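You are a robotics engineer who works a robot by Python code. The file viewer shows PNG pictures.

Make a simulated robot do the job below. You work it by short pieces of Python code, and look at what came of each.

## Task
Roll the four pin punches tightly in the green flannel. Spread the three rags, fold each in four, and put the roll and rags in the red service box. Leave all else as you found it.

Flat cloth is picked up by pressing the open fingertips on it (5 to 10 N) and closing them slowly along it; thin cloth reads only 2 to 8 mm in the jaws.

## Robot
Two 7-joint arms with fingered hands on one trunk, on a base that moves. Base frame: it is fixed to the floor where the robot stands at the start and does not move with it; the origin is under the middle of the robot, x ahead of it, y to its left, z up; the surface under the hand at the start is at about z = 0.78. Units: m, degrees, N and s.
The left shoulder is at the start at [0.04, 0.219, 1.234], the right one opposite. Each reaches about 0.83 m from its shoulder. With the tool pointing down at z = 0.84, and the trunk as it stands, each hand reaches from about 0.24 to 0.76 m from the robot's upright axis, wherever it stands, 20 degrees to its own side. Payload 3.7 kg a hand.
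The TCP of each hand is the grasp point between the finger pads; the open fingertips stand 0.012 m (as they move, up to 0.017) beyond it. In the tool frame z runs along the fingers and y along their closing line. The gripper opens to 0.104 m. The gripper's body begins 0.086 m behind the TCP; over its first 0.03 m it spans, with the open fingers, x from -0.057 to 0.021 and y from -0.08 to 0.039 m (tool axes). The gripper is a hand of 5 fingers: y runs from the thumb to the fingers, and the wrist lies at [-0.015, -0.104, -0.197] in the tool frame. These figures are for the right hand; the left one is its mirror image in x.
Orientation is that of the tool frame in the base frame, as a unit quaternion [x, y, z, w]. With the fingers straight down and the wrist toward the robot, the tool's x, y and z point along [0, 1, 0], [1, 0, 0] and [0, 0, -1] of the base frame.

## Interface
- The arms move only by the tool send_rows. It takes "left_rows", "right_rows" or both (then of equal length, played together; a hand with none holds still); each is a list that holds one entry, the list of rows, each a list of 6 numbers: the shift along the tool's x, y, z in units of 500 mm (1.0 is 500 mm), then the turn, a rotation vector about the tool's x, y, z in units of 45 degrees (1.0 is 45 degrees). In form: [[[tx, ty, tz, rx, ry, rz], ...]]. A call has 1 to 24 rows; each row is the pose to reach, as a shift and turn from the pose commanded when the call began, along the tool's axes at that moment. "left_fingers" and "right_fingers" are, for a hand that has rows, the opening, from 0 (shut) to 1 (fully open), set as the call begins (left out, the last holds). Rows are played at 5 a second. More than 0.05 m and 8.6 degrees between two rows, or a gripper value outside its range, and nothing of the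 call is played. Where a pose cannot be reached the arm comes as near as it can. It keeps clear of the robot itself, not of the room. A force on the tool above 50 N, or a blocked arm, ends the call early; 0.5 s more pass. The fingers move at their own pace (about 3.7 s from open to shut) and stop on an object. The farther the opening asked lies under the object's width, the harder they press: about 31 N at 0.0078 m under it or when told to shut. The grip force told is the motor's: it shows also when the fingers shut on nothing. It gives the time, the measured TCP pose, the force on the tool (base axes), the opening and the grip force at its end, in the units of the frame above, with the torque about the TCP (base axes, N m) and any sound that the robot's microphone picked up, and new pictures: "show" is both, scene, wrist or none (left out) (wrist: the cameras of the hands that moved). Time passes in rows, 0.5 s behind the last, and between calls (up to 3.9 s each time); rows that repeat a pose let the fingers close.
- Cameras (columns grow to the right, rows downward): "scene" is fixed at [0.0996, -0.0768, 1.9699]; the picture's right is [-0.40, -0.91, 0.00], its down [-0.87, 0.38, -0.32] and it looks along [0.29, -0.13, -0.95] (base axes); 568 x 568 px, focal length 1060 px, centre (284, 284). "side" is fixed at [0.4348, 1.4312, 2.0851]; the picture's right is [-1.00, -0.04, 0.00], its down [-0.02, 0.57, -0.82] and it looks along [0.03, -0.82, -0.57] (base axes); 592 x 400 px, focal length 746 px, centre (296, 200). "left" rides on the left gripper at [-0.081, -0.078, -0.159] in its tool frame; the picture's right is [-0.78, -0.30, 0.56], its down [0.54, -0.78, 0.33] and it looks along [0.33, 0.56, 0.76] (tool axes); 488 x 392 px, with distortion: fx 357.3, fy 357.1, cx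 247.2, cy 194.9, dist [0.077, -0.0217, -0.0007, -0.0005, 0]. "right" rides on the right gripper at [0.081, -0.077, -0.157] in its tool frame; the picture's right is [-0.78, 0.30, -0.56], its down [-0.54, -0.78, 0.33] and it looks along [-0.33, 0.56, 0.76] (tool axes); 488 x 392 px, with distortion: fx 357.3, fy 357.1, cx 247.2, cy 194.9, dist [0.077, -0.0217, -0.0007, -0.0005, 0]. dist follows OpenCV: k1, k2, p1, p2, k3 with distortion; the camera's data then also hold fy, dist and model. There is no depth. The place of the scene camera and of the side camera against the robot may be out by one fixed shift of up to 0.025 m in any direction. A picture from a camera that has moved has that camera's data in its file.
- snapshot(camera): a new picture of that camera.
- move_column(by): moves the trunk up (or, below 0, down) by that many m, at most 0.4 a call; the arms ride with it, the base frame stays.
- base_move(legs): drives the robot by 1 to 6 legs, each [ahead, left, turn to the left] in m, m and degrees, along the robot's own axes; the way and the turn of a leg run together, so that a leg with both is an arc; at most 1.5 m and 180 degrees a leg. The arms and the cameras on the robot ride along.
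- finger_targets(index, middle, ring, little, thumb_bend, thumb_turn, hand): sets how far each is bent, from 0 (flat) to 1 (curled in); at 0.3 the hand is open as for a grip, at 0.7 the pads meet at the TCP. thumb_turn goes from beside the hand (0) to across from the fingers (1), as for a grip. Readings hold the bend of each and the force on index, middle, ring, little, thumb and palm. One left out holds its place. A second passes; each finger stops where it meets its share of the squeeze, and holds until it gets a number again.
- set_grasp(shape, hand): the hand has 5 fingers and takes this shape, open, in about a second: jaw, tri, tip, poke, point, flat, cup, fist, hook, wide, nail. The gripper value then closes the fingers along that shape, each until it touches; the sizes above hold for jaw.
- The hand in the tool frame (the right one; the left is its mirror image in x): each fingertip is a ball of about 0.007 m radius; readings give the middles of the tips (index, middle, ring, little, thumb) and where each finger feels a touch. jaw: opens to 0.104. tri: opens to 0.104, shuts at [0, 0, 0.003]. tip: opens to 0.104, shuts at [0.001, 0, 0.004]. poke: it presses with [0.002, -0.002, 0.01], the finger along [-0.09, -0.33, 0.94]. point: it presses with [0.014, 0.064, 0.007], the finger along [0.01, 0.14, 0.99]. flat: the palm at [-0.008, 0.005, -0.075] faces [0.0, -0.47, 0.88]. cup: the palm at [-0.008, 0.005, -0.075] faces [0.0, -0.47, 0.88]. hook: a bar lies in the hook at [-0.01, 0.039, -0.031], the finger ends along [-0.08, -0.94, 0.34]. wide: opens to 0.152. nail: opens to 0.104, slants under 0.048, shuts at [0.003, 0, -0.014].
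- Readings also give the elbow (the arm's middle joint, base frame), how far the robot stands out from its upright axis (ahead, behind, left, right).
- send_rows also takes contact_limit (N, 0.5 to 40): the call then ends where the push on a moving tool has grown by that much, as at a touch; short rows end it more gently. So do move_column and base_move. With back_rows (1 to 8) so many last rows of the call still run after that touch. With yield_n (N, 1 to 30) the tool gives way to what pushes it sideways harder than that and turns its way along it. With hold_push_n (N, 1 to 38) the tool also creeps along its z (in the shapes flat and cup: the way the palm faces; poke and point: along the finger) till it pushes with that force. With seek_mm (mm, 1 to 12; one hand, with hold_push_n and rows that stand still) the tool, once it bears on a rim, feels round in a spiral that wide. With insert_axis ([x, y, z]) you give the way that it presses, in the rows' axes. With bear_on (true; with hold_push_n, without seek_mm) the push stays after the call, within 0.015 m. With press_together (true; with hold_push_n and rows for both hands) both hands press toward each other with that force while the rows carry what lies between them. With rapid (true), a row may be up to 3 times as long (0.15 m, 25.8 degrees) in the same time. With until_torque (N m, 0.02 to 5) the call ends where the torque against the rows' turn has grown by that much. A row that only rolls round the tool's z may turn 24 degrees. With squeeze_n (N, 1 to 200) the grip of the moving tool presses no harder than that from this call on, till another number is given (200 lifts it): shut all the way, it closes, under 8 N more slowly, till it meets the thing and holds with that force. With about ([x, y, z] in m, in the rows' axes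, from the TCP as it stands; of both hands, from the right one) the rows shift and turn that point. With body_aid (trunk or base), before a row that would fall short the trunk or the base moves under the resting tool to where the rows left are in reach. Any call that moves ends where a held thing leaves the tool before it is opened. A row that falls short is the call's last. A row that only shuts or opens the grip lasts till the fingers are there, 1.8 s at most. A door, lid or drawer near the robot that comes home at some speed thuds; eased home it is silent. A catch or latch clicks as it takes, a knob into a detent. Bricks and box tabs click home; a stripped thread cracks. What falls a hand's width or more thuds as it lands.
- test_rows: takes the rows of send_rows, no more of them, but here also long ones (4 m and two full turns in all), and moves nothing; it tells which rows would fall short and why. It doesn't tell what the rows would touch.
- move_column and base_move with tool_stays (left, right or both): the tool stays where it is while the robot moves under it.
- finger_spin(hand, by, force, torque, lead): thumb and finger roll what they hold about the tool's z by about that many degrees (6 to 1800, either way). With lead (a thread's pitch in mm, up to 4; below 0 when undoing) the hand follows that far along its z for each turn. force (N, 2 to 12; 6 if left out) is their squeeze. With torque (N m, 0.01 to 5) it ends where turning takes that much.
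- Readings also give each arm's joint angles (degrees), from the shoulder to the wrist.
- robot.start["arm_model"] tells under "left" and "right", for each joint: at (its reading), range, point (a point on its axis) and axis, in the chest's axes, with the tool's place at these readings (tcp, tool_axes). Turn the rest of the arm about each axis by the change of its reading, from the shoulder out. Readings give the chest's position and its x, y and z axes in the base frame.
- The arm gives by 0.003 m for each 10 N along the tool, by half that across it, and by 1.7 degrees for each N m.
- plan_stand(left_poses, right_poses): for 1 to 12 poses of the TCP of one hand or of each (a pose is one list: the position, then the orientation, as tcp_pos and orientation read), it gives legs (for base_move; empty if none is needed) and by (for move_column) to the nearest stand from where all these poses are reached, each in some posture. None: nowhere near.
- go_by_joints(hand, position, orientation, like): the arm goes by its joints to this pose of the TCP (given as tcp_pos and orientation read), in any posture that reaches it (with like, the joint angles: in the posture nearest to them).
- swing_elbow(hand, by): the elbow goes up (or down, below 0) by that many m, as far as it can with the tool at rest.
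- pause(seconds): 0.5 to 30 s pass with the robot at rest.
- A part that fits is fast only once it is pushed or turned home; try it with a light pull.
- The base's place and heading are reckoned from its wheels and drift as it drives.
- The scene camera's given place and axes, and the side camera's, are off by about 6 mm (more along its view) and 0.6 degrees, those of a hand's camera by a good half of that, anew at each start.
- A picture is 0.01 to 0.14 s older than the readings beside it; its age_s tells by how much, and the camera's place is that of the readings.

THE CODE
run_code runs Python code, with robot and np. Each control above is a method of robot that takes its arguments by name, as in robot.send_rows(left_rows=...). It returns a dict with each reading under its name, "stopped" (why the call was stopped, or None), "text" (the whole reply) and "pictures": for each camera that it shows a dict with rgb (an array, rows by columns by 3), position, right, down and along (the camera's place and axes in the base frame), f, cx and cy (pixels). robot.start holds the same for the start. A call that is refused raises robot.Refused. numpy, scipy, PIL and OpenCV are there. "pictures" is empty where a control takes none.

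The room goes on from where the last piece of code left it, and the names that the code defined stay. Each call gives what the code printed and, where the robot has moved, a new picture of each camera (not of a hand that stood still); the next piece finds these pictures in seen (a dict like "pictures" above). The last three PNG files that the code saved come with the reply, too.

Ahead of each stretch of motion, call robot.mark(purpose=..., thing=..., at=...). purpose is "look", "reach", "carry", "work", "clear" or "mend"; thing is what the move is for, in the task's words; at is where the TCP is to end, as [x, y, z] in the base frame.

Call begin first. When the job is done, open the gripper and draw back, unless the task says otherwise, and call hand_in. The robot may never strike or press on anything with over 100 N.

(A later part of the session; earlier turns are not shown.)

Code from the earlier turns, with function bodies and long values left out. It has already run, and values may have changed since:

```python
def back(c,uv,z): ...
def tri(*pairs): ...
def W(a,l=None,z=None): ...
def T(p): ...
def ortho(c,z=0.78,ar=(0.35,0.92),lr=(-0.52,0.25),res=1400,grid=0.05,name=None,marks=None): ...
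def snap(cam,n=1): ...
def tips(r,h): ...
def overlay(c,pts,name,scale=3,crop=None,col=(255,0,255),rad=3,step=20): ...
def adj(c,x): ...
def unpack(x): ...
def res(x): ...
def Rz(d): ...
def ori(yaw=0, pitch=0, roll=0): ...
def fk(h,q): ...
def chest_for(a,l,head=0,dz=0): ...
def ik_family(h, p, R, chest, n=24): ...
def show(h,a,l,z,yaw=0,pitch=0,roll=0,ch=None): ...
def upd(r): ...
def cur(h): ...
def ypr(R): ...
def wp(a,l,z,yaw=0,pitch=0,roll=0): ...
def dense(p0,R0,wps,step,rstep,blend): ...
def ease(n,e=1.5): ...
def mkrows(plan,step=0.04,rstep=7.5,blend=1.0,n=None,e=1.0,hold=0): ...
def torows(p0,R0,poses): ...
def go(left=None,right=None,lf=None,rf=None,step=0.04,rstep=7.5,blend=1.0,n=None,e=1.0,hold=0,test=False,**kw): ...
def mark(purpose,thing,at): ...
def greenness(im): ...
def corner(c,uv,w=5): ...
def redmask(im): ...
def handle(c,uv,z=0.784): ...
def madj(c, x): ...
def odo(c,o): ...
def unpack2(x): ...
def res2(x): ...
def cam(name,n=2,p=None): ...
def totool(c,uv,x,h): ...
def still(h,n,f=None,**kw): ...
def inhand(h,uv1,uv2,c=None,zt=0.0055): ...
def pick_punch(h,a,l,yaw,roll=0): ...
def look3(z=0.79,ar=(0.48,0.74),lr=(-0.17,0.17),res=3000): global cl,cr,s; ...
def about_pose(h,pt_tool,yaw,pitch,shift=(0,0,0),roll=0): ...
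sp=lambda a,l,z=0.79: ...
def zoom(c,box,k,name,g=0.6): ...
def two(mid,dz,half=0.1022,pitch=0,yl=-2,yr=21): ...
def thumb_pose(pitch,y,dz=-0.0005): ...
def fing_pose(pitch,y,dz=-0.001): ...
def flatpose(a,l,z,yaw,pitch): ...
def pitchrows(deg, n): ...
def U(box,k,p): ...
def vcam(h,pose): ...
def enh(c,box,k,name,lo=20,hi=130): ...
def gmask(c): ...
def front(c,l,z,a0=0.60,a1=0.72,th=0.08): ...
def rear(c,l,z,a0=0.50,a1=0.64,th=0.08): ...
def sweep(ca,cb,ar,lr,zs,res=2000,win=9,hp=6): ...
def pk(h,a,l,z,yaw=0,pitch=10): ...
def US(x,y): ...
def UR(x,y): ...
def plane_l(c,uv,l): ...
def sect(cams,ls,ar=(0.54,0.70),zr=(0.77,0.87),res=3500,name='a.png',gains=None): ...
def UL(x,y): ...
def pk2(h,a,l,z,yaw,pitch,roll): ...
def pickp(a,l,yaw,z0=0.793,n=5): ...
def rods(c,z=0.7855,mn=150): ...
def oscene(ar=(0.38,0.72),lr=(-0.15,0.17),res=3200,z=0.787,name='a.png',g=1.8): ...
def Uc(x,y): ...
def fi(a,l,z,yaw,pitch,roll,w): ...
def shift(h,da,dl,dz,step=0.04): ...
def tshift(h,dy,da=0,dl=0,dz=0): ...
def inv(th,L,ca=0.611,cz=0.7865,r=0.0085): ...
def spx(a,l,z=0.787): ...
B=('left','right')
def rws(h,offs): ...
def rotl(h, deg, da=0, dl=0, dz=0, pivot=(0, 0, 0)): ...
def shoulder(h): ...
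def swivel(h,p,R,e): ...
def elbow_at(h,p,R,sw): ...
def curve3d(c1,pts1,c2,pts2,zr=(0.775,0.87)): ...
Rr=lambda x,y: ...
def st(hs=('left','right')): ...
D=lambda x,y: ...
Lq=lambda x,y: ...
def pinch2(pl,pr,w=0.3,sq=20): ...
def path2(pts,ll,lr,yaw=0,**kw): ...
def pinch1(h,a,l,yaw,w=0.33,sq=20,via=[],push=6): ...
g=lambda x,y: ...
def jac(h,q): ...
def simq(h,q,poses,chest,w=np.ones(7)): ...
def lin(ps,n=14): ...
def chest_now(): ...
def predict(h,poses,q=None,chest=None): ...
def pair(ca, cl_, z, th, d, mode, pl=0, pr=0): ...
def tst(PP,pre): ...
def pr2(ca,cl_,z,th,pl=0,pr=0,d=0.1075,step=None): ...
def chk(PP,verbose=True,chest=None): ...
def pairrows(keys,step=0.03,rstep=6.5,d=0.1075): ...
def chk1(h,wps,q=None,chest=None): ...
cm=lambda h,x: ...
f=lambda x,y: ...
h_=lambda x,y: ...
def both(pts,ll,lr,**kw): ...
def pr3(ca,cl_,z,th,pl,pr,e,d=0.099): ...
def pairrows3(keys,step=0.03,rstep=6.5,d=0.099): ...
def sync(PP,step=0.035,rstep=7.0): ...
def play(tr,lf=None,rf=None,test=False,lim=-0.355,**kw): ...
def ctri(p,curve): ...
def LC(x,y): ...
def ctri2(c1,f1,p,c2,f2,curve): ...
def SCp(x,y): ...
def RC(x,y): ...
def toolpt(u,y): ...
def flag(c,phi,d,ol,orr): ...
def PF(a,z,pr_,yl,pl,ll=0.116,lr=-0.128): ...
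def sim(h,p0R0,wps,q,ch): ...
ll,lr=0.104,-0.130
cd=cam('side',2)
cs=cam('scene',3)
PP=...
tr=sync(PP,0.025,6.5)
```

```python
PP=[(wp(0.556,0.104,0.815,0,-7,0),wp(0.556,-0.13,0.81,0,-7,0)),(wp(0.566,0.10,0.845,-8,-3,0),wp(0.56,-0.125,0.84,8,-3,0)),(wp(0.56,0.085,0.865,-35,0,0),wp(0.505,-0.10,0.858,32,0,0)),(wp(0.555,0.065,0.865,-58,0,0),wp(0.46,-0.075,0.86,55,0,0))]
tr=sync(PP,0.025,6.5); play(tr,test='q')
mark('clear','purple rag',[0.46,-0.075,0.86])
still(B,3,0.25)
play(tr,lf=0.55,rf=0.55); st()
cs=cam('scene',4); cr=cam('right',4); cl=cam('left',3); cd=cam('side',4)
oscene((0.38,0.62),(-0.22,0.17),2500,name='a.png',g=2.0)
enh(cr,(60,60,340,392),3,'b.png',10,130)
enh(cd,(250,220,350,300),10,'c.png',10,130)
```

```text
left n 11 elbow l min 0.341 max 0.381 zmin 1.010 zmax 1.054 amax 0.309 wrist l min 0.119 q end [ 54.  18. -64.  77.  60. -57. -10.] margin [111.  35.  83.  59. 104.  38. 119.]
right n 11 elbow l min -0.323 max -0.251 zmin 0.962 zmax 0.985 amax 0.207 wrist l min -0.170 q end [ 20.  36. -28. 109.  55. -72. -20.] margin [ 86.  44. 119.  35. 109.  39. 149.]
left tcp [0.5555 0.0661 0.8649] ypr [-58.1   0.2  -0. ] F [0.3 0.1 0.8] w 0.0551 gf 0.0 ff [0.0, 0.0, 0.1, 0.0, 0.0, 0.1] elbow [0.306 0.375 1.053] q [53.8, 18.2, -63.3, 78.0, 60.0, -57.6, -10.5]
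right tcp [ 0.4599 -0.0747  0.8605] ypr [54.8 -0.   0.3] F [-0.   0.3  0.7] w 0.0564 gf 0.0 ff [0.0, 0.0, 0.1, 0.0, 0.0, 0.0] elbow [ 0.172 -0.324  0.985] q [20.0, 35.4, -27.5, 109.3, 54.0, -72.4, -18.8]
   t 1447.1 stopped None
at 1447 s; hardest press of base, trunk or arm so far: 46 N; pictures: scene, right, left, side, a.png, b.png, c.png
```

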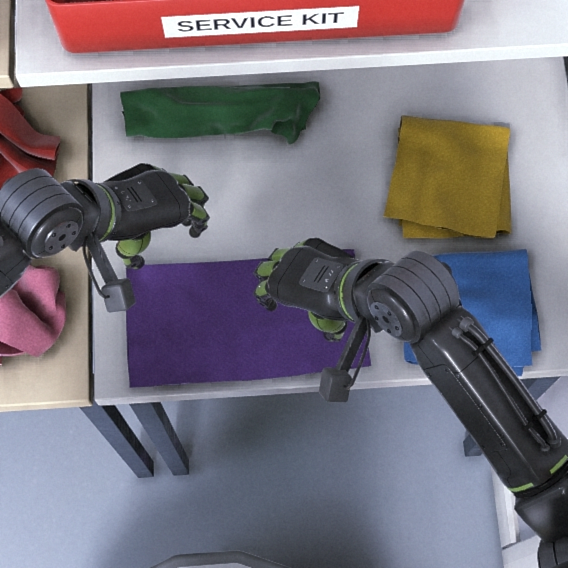

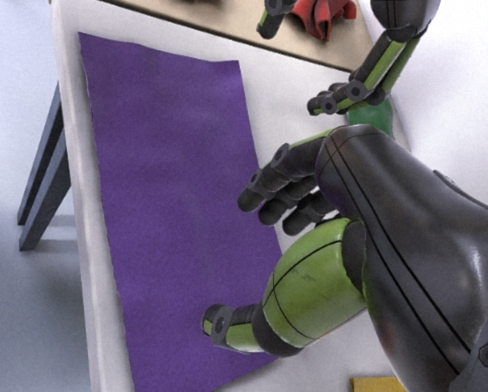

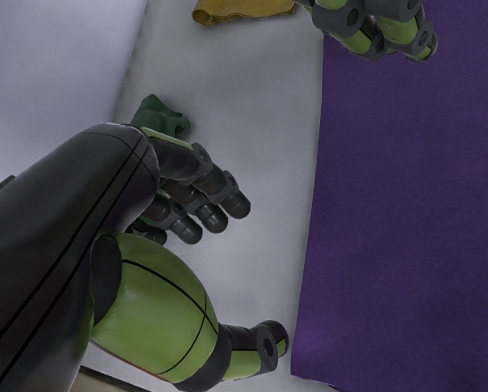

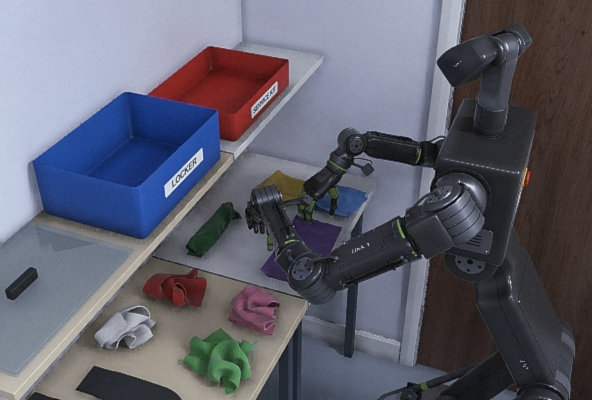

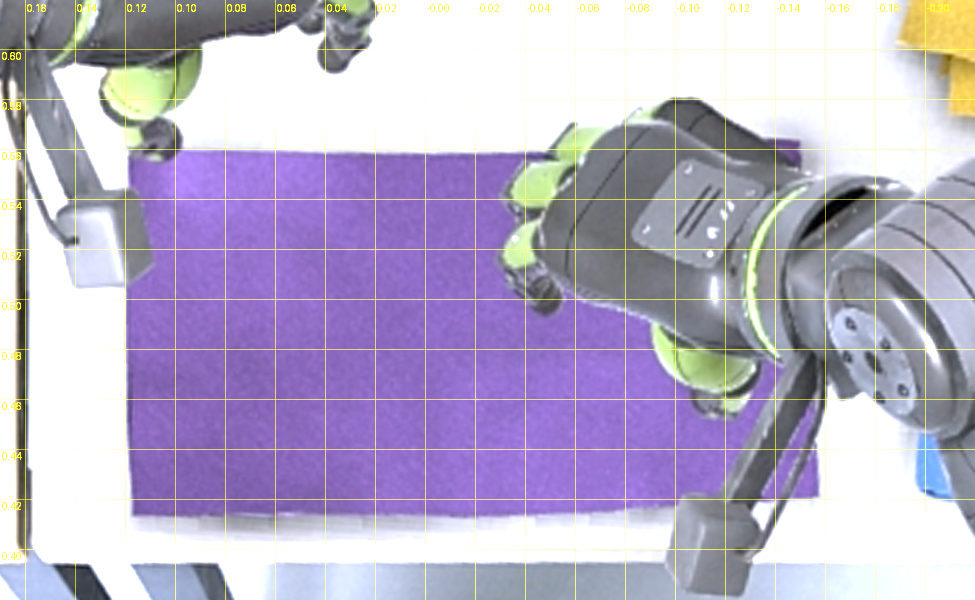

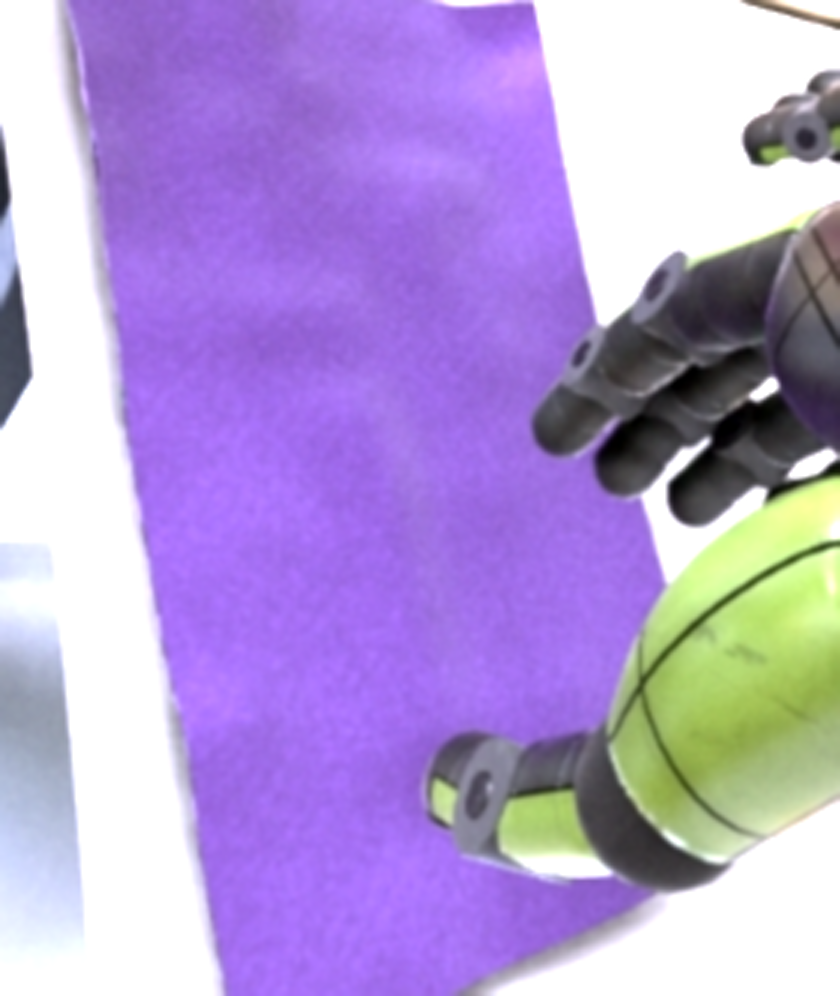

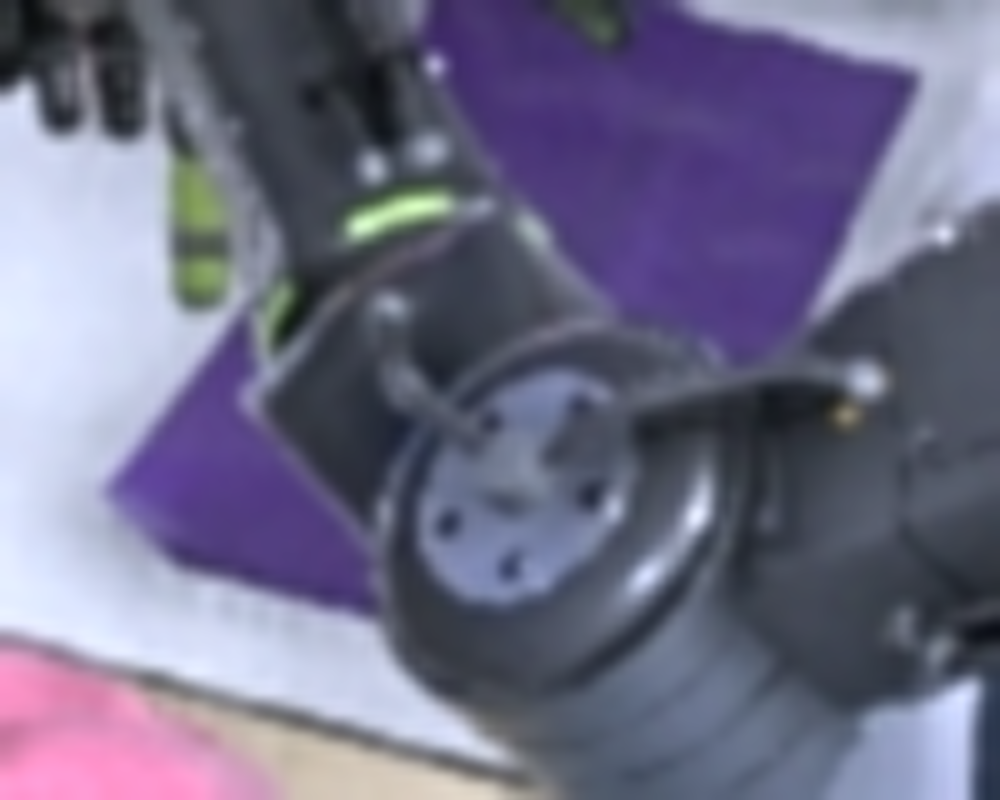

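```python
PP=[pr2(0.493,-0.008,0.845,0,0,0,d=0.112),pr2(0.4905,-0.008,0.82,0,0,0,d=0.106),pr2(0.4905,-0.008,0.797,0,0,0,d=0.106)]
PP[0]=(wp(0.552,0.012,0.85,-82,0,0),wp(0.44,-0.026,0.845,82,0,0))
tr=sync(PP,0.018,6.5); play(tr,test='q')
k=len(tr['left'])
print(robot.test_rows(**{h+'_rows':[torows(*cur(h),tr[h])] for h in B})['text'][:100])
mark('reach','purple rag',[0.4375,-0.008,0.79])
play(tr,lf=0.62,rf=0.62); st()
still(B,5,None,hold_push_n=6); st()
cs=cam('scene',2); cr=cam('right',2)
```

```text
left n 9 elbow l min 0.263 max 0.368 zmin 1.054 zmax 1.064 amax 0.329 wrist l min 0.096 q end [ 56.  -2. -64.  41.  82. -60. -63.] margin [112.  21.  83.  39.  82.  54. 109.]
right n 9 elbow l min -0.321 max -0.279 zmin 0.978 zmax 0.987 amax 0.214 wrist l min -0.166 q end [ 27.  27. -40.  91.  68. -74. -56.] margin [ 87.  50. 107.  36.  96.  39. 116.]
every row is in reach
left fingertips at the last pose, as now bent (base frame): [[0.489, -0.227, 0
left tcp [ 0.543  -0.0085  0.8017] ypr [-90.1  -0.4   0.1] F [ 0.1 -0.2  0.7] w 0.0624 gf 0.0 ff [0.0, 0.0, 0.1, 0.0, 0.0, 0.0] elbow [0.325 0.269 1.06 ] q [56.9, -1.3, -66.3, 43.5, 82.6, -59.6, -61.6]
right tcp [ 0.4379 -0.0076  0.7972] ypr [89.8  0.2  0.2] F [-0.1  0.3  0.7] w 0.0642 gf 0.1 ff [0.0, 0.0, 0.0, 0.1, 0.0, 0.1] elbow [ 0.21  -0.28   0.978] q [27.4, 27.2, -40.3, 92.0, 67.5, -74.1, -54.9]
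   t 1449.5 stopped None
left tcp [ 0.5429 -0.0098  0.7949] ypr [-90.1  -0.    0.2] F [0.7 0.1 4.1] w 0.0621 gf 0.1 ff [0.0, 0.0, 0.0, 0.0, 0.1, 0.1] elbow [0.324 0.264 1.058] q [56.4, -2.1, -65.9, 41.4, 82.8, -58.9, -63.5]
right tcp [ 0.4383 -0.0072  0.79  ] ypr [89.8  0.4 -0.2] F [-0.4 -0.6  7. ] w 0.0645 gf 0.1 ff [0.0, 0.0, 0.1, 0.0, 0.0, 0.1] elbow [ 0.21  -0.278  0.976] q [27.1, 26.8, -40.5, 90.7, 67.4, -73.1, -56.1]
   t 1450.6 stopped None
at 1451 s; hardest press of base, trunk or arm so far: 46 N; pictures: scene, right, left, side
```

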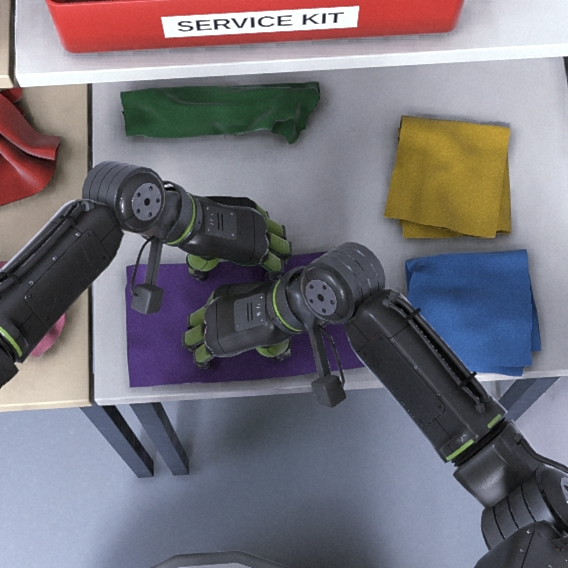

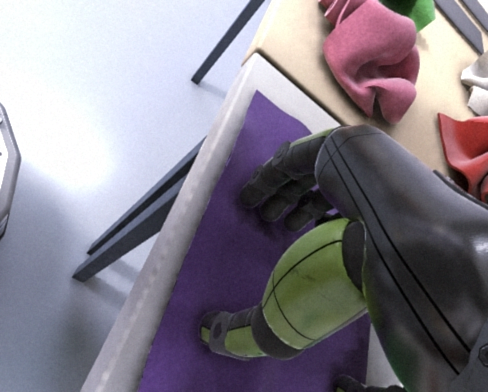

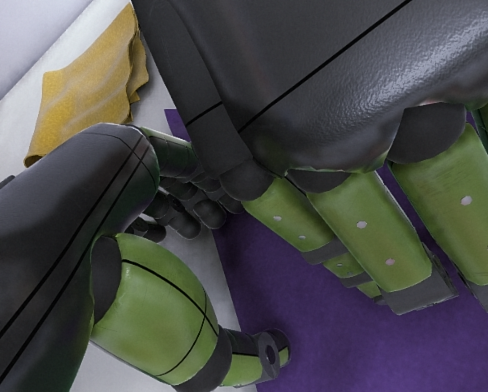

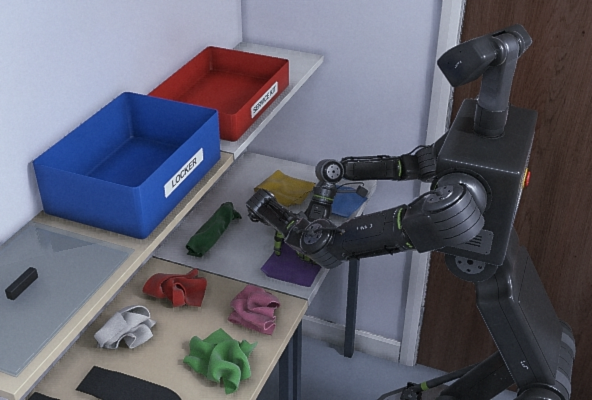

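```python
still(B,14,0.0,hold_push_n=6,squeeze_n=23); st()
cs=cam('scene',4); cr=cam('right',4); cl=cam('left',3)
oscene((0.38,0.62),(-0.18,0.17),2800,name='a.png',g=2.2)
enh(cr,(130,130,330,330),4,'b.png',10,130)
enh(cl,(170,180,330,340),5,'c.png',10,110)
```

```text
left tcp [ 0.5429 -0.0101  0.7946] ypr [-90.1  -0.2   0.1] F [-1.6 -0.1  6.2] w 0.0 gf 23.0 ff [0.1, 0.0, 0.0, 0.1, 0.0, 0.1] elbow [0.323 0.261 1.059] q [56.5, -2.5, -65.7, 40.7, 82.8, -59.1, -63.7]
right tcp [ 0.4386 -0.0068  0.7896] ypr [89.9  0.3 -0.3] F [1.7 0.3 6.2] w 0.0 gf 23.3 ff [0.0, 0.0, 0.0, 0.1, 0.0, 0.0] elbow [ 0.21  -0.278  0.976] q [27.1, 26.8, -40.6, 90.7, 67.2, -73.0, -56.1]
   t 1457.0 stopped None
at 1457 s; hardest press of base, trunk or arm so far: 46 N; pictures: scene, right, left, side, a.png, b.png, c.png
```

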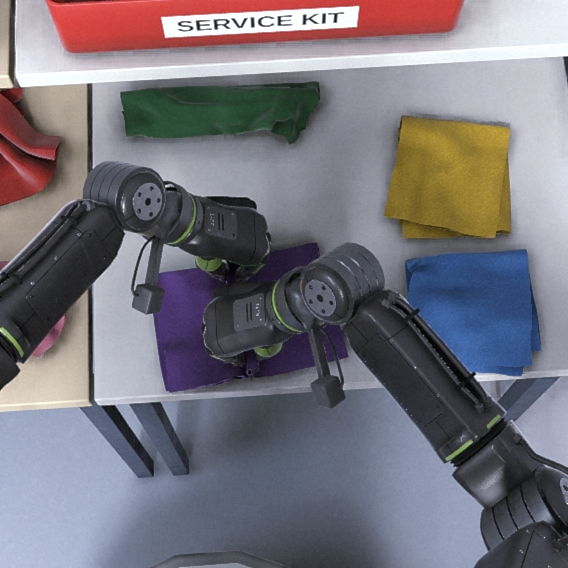

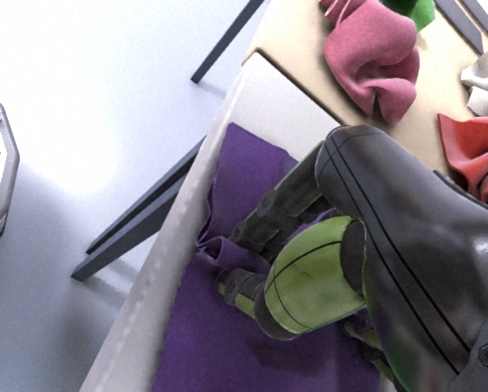

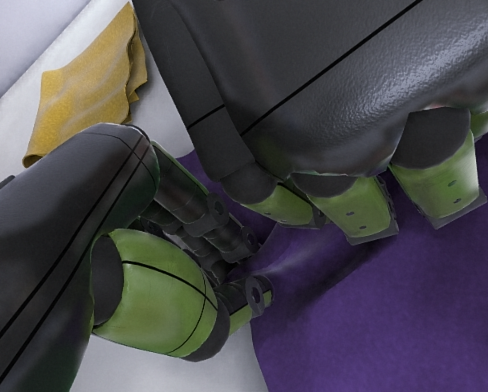

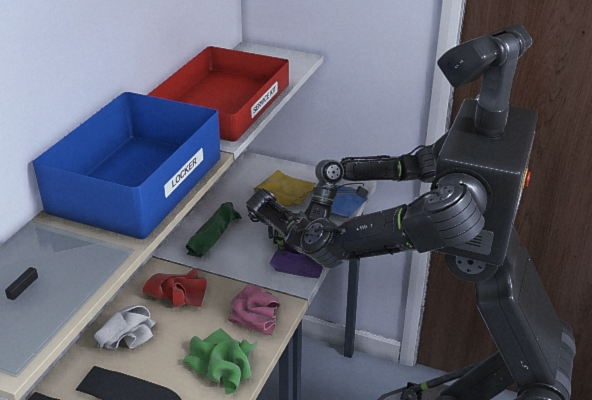

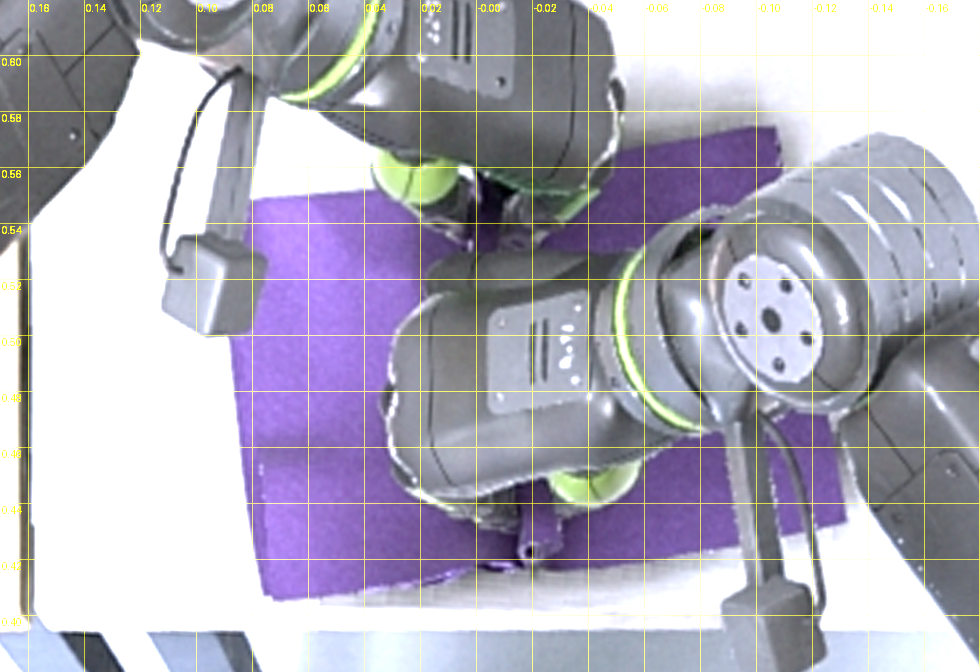

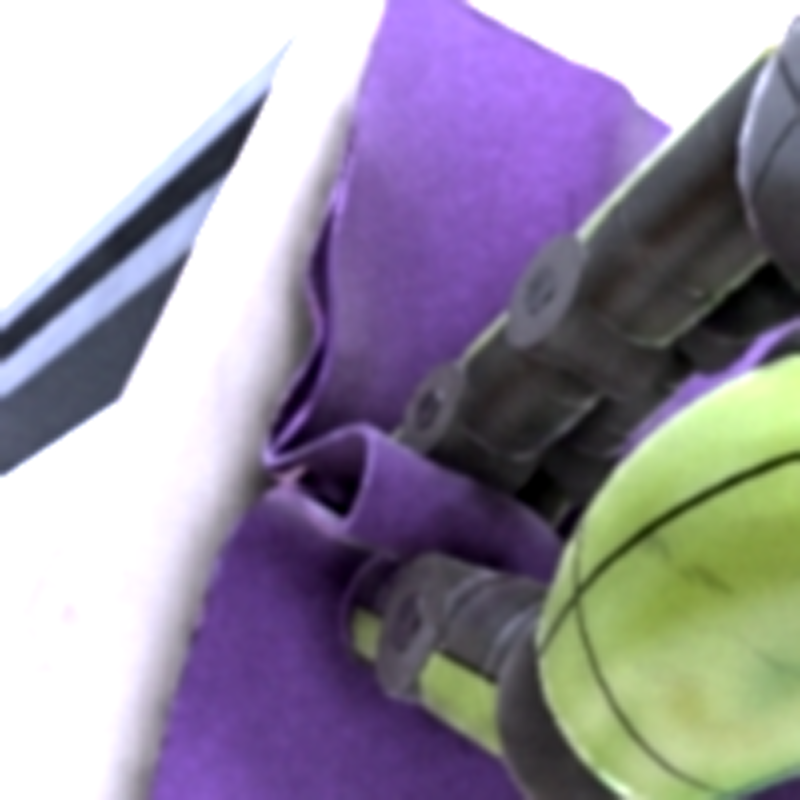

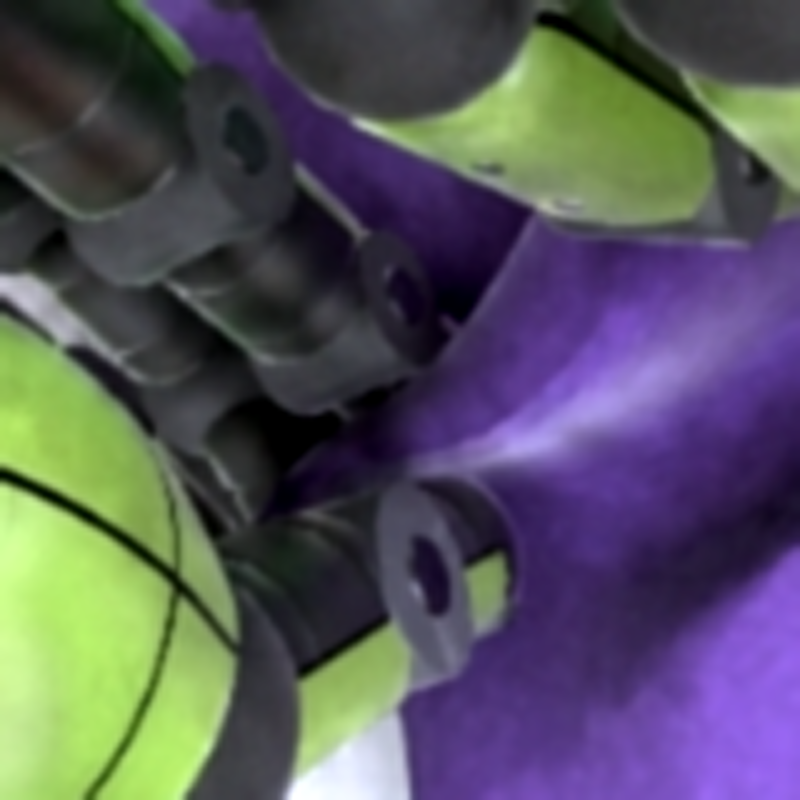

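```python
mark('work','purple rag',[0.49,-0.02,0.86])
play(pairrows([(0.4907,-0.0085,0.7905,-1,0,0),(0.489,-0.016,0.858,1,0,0)],0.018,d=0.101)); st()
cs=cam('scene',3); cr=cam('right',3); cd=cam('side',3)
enh(cr,(80,130,330,380),4,'b.png',10,130)
```

```text
left tcp [ 0.5395 -0.0136  0.8601] ypr [-89.2  -0.1  -0. ] F [-0.7 -0.6  0.5] w 0.0 gf 22.6 ff [0.1, 0.0, 0.0, 0.0, 0.0, 0.0] elbow [0.333 0.29  1.073] q [59.7, 2.5, -65.3, 55.6, 80.0, -64.0, -50.4]
right tcp [ 0.438  -0.0178  0.8548] ypr [90.8 -0.1  0.3] F [0.6 0.6 0.7] w 0.0 gf 23.4 ff [0.1, 0.1, 0.0, 0.1, 0.0, 0.0] elbow [ 0.224 -0.295  0.994] q [31.3, 29.9, -38.3, 98.6, 71.2, -80.8, -49.7]
   t 1458.6 stopped None
at 1459 s; hardest press of base, trunk or arm so far: 46 N; pictures: scene, right, left, side, b.png
```

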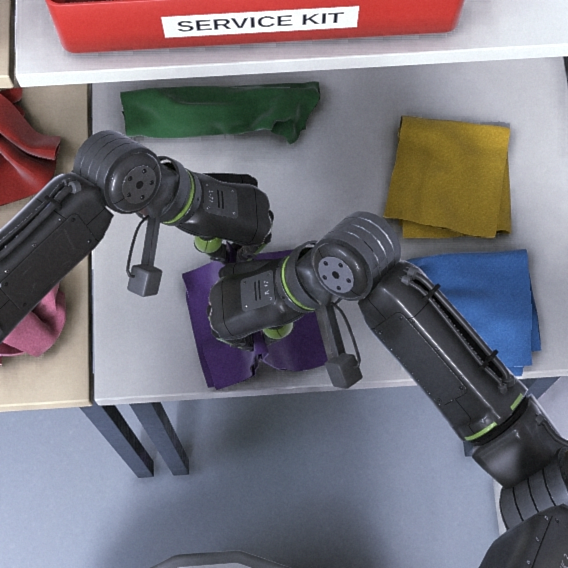

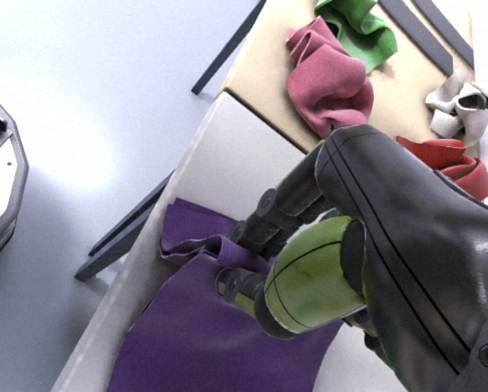

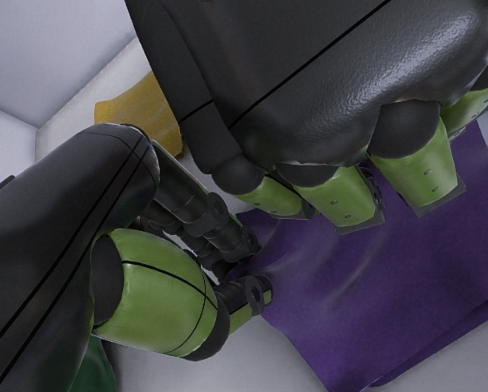

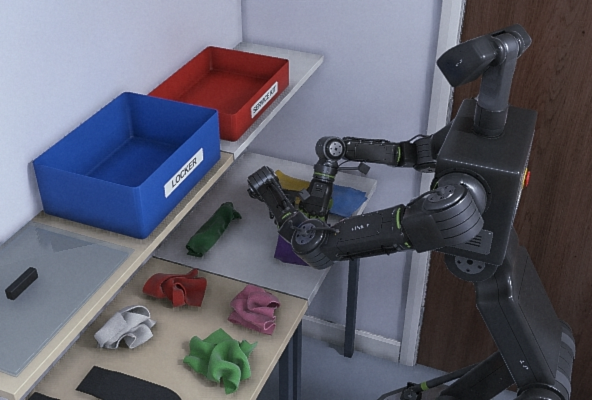

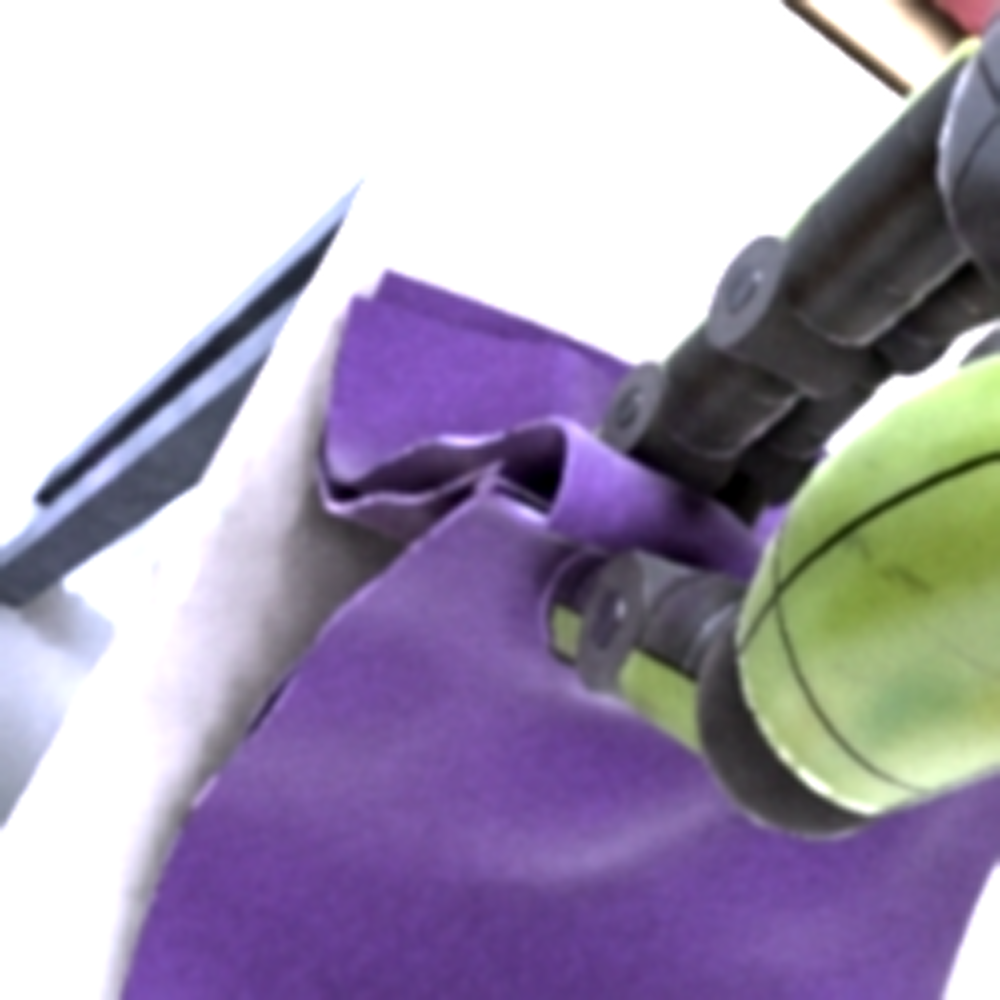

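```python
K1=[(0.489,-0.016,0.858,1,0,0),(0.48,-0.022,0.92,5,0,-4),(0.42,-0.02,0.925,42,10,-18),(0.365,-0.02,0.912,74,20,-28),(0.355,-0.02,0.86,80,20,-24),(0.362,-0.02,0.818,80,16,-18)]
tr=pairrows(K1,0.03,d=0.1)
play(tr,test='q')
mark('work','purple rag',[0.362,-0.02,0.818])
play(tr); st()
cs=cam('scene',2); cr=cam('right',2); cd=cam('side',3)
enh(cr,(80,180,400,380),3,'b.png',10,130)
```

```text
left n 18 elbow l min 0.293 max 0.393 zmin 0.936 zmax 1.087 amax 0.340 wrist l min 0.071 q end [ 20.  15. -77. 114. -26. -83.  68.] margin [ 86.  26.  70.  17.  85.  26. 104.]
right n 18 elbow l min -0.321 max -0.295 zmin 1.000 zmax 1.045 amax 0.270 wrist l min -0.120 q end [  40.   35.  -63.  108.   69. -101. -105.] margin [99. 53. 84. 21. 87.  6. 67.]
left tcp [0.3712 0.0293 0.8243] ypr [-9.8 16.2 -0. ] F [ 1.  -5.2  0.7] w 0.0 gf 22.9 ff [0.1, 0.0, 0.0, 0.1, 0.0, 0.0] elbow [0.163 0.355 0.935] q [19.6, 15.2, -76.2, 114.6, -26.2, -82.9, 67.5]
right tcp [ 0.3537 -0.0688  0.8175] ypr [170.4 -18.    0.2] F [-0.7  5.5  0.5] w 0.0 gf 22.9 ff [0.0, 0.1, 0.0, 0.0, 0.0, 0.0] elbow [ 0.268 -0.324  1.06 ] q [49.5, 37.6, -76.3, 108.2, 74.8, -92.3, -101.9]
   t 1463.2 stopped None
at 1464 s; hardest press of base, trunk or arm so far: 46 N; pictures: scene, right, left, side, b.png
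```

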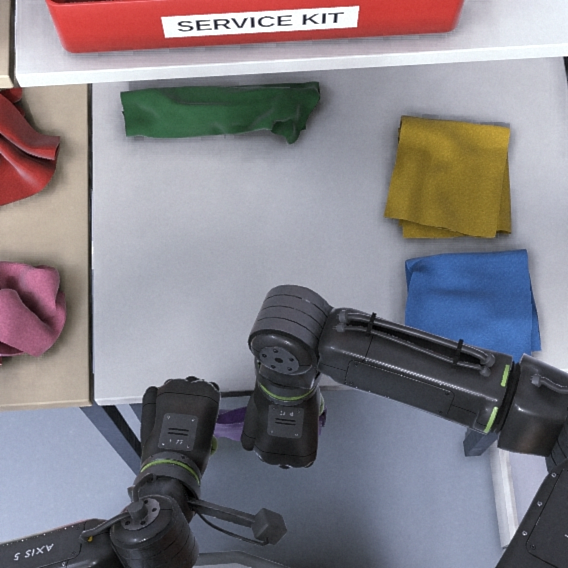

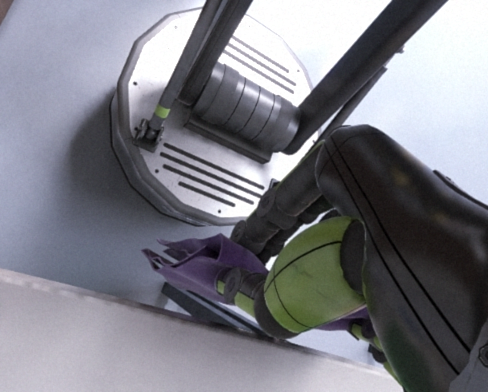

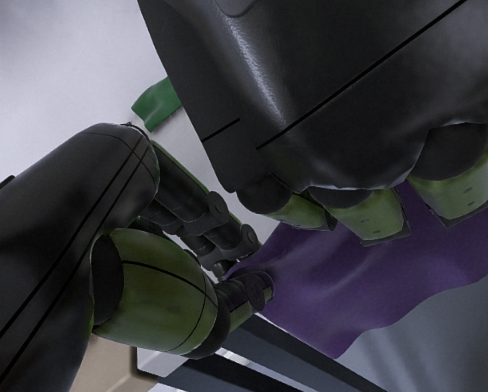

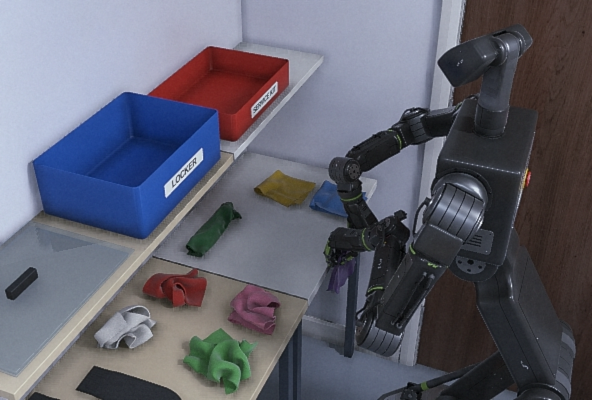

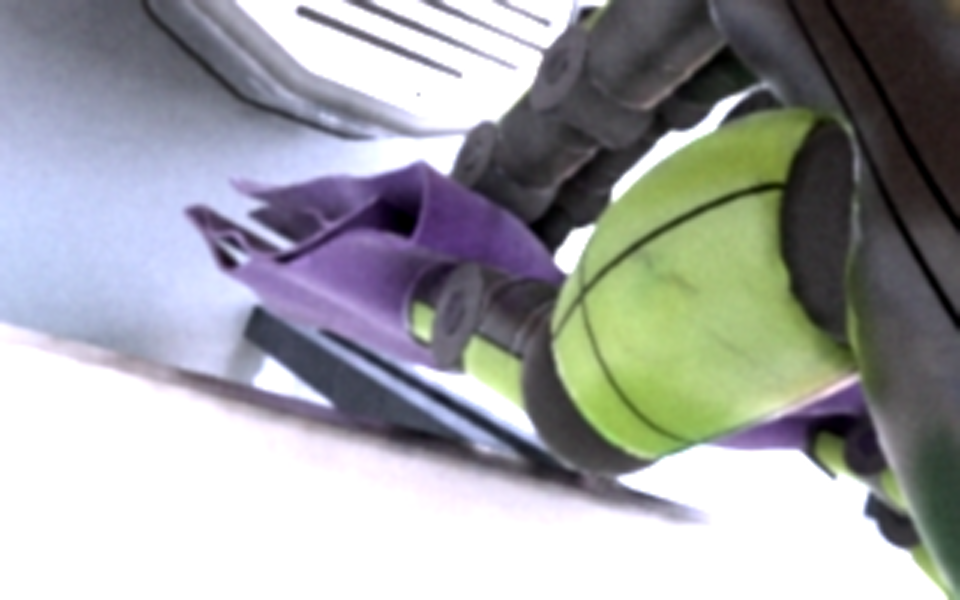

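```python
K2=[(0.362,-0.02,0.818,80,16,-18),(0.415,-0.022,0.803,80,8,-12),(0.48,-0.025,0.80,80,0,-7),(0.533,-0.028,0.80,80,-8,-4)]
tr=pairrows(K2,0.022,d=0.096)
play(tr,test='q')
mark('work','purple rag',[0.533,-0.028,0.80])
play(tr); st()
cs=cam('scene',3); cr=cam('right',3); cl=cam('left',2)
oscene((0.38,0.62),(-0.18,0.14),3000,name='a.png',g=2.2)
enh(cr,(170,85,330,305),4,'b.png',10,130)
```

```text
left n 9 elbow l min 0.274 max 0.350 zmin 0.937 zmax 1.006 amax 0.283 wrist l min 0.047 q end [ 44.  -0. -59.  69.  16. -74.  45.] margin [ 87.  23.  72.  32. 141.  33. 106.]
right n 9 elbow l min -0.318 max -0.161 zmin 1.060 zmax 1.097 amax 0.351 wrist l min -0.076 q end [  65.    7.  -75.   27.   85. -101. -149.] margin [105.  30.  71.  25.  78.  14.  23.]
left tcp [0.5417 0.0189 0.8035] ypr [-10.4  -8.    0.3] F [ 0.3 -2.2  1.3] w 0.0 gf 22.9 ff [0.1, 0.1, 0.0, 0.0, 0.0, 0.0] elbow [0.283 0.276 1.006] q [44.0, 0.1, -59.7, 70.3, 16.6, -74.0, 45.1]
right tcp [ 0.5262 -0.0768  0.8008] ypr [169.8  -4.2   0. ] F [-0.9  2.3  0.9] w 0.0 gf 22.9 ff [0.0, 0.1, 0.0, 0.1, 0.0, 0.1] elbow [ 0.351 -0.172  1.095] q [64.3, 8.4, -74.0, 31.2, 84.3, -101.8, -147.0]
   t 1466.3 stopped None
at 1467 s; hardest press of base, trunk or arm so far: 46 N; pictures: scene, right, left, side, a.png, b.png
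```

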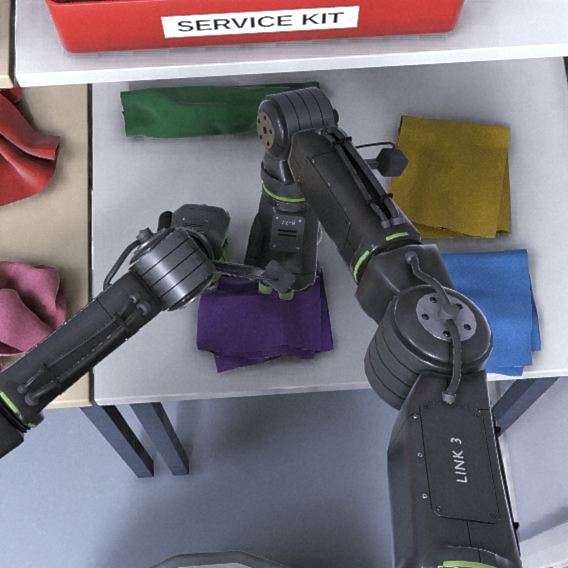

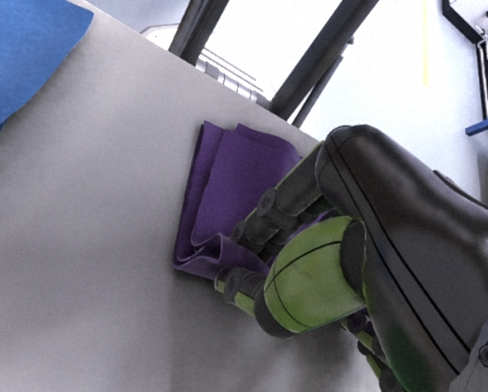

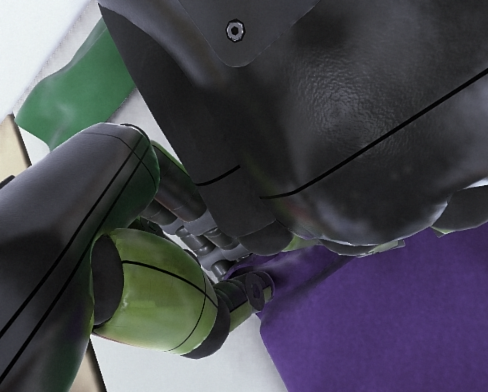

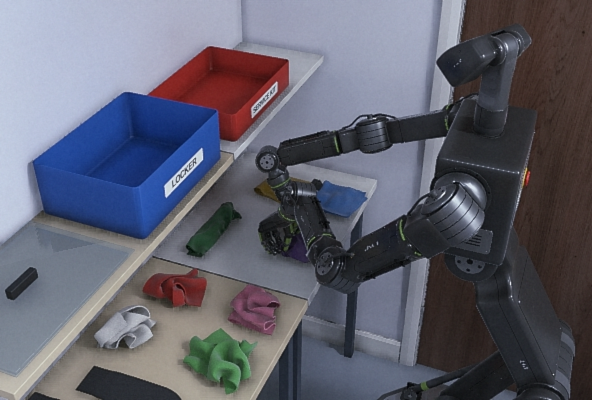

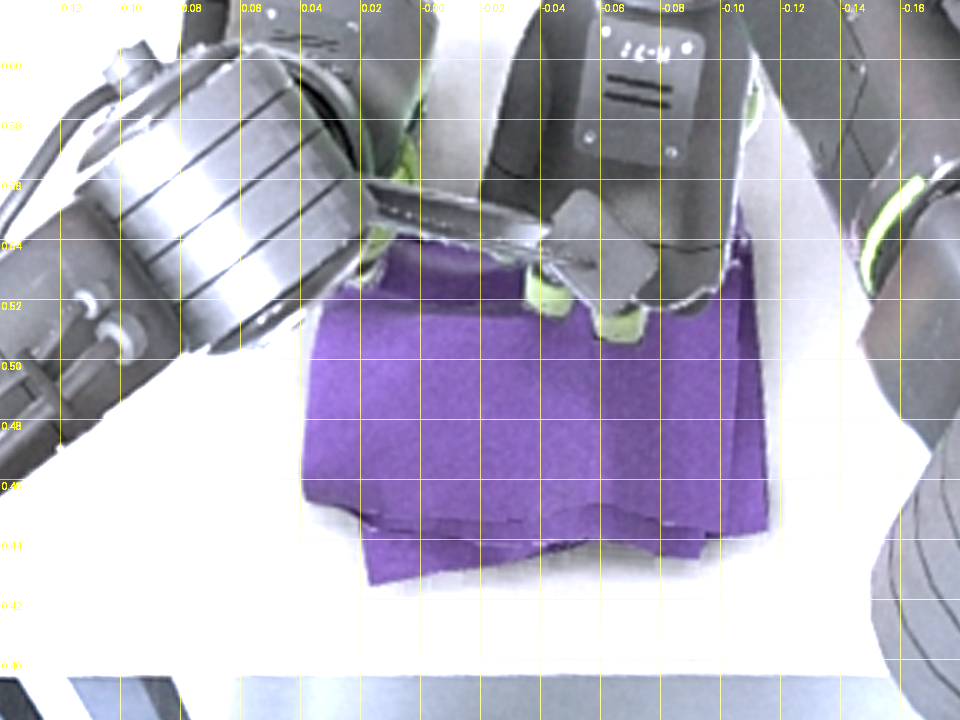

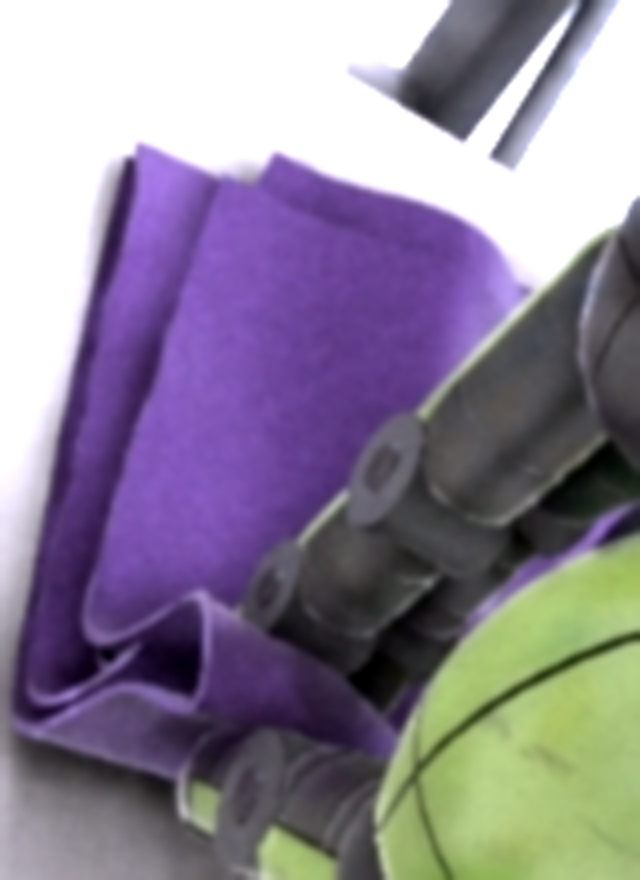

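```python
mark('clear','purple rag',[0.549,-0.031,0.862])
still(B,4,0.32)
tr=pairrows([(0.533,-0.028,0.80,80,-8,-4),(0.543,-0.029,0.812,80,-8,-7),(0.559,-0.031,0.835,80,-6,-12),(0.556,-0.031,0.862,80,-2,-17)],0.016,d=0.096)
play(tr,test='q'); play(tr); st()
cs=cam('scene',3); cr=cam('right',3); cl=cam('left',2); cd=cam('side',3)
enh(cr,(130,85,330,345),4,'b.png',10,130)
L1=[wp(0.55,0.07,0.875,-8,5,0),wp(0.52,0.14,0.90,0,15,0)]
R1=[wp(0.545,-0.09,0.868,130,-10,0),wp(0.545,-0.085,0.868,80,0,0),wp(0.54,-0.10,0.865,35,0,0),wp(0.53,-0.16,0.865,0,4,0)]
chk1('right',R1)
```

```text
left n 6 elbow l min 0.271 max 0.281 zmin 1.010 zmax 1.022 amax 0.299 wrist l min 0.046 q end [ 48.   1. -58.  76.  15. -77.  46.] margin [111.  22.  88.  66. 146.  38. 126.]
right n 6 elbow l min -0.231 max -0.172 zmin 1.096 zmax 1.112 amax 0.353 wrist l min -0.076 q end [  67.   19.  -73.   58.   82.  -99. -132.] margin [103.  32.  73.  30.  80.  14.  25.]
left tcp [0.5641 0.0155 0.8671] ypr [-10.   -1.9   0.1] F [ 0.1 -0.2  0.8] w 0.0343 gf 0.1 ff [0.0, 0.1, 0.1, 0.1, 0.0, 0.0] elbow [0.296 0.281 1.02 ] q [47.3, 0.9, -57.7, 77.0, 14.7, -78.0, 46.2]
right tcp [ 0.547  -0.0784  0.8622] ypr [169.8 -16.8   0.1] F [-0.   0.1  0.8] w 0.0343 gf 0.1 ff [0.1, 0.0, 0.0, 0.1, 0.1, 0.0] elbow [ 0.345 -0.233  1.11 ] q [66.4, 19.6, -72.0, 58.8, 80.9, -99.8, -131.6]
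   t 1471.0 stopped None
right [ 0.545 -0.09   0.868] [  63.   24.  -63.   56.   88.  -94. -102.] elbow [ 0.334 -0.255  1.099] min l -0.255 wrist [ 0.6   -0.133  1.08 ] mg 15.0
right [ 0.545 -0.085  0.868] [ 50.  36. -53.  76.  87. -69. -56.] elbow [ 0.278 -0.319  1.067] min l -0.319 wrist [ 0.542 -0.19   1.065] mg 21.0
right [ 0.54  -0.1    0.865] [ 41.  44. -52.  97.  52. -57.   8.] elbow [ 0.233 -0.354  1.054] min l -0.354 wrist [ 0.463 -0.172  1.062] mg 46.0
right [ 0.53  -0.16   0.865] [ 29.  47. -44. 108.  23. -67.  49.] elbow [ 0.191 -0.367  1.036] min l -0.368 wrist [ 0.412 -0.175  1.054] mg 36.0
at 1471 s; hardest press of base, trunk or arm so far: 46 N; pictures: scene, right, left, side, b.png
```

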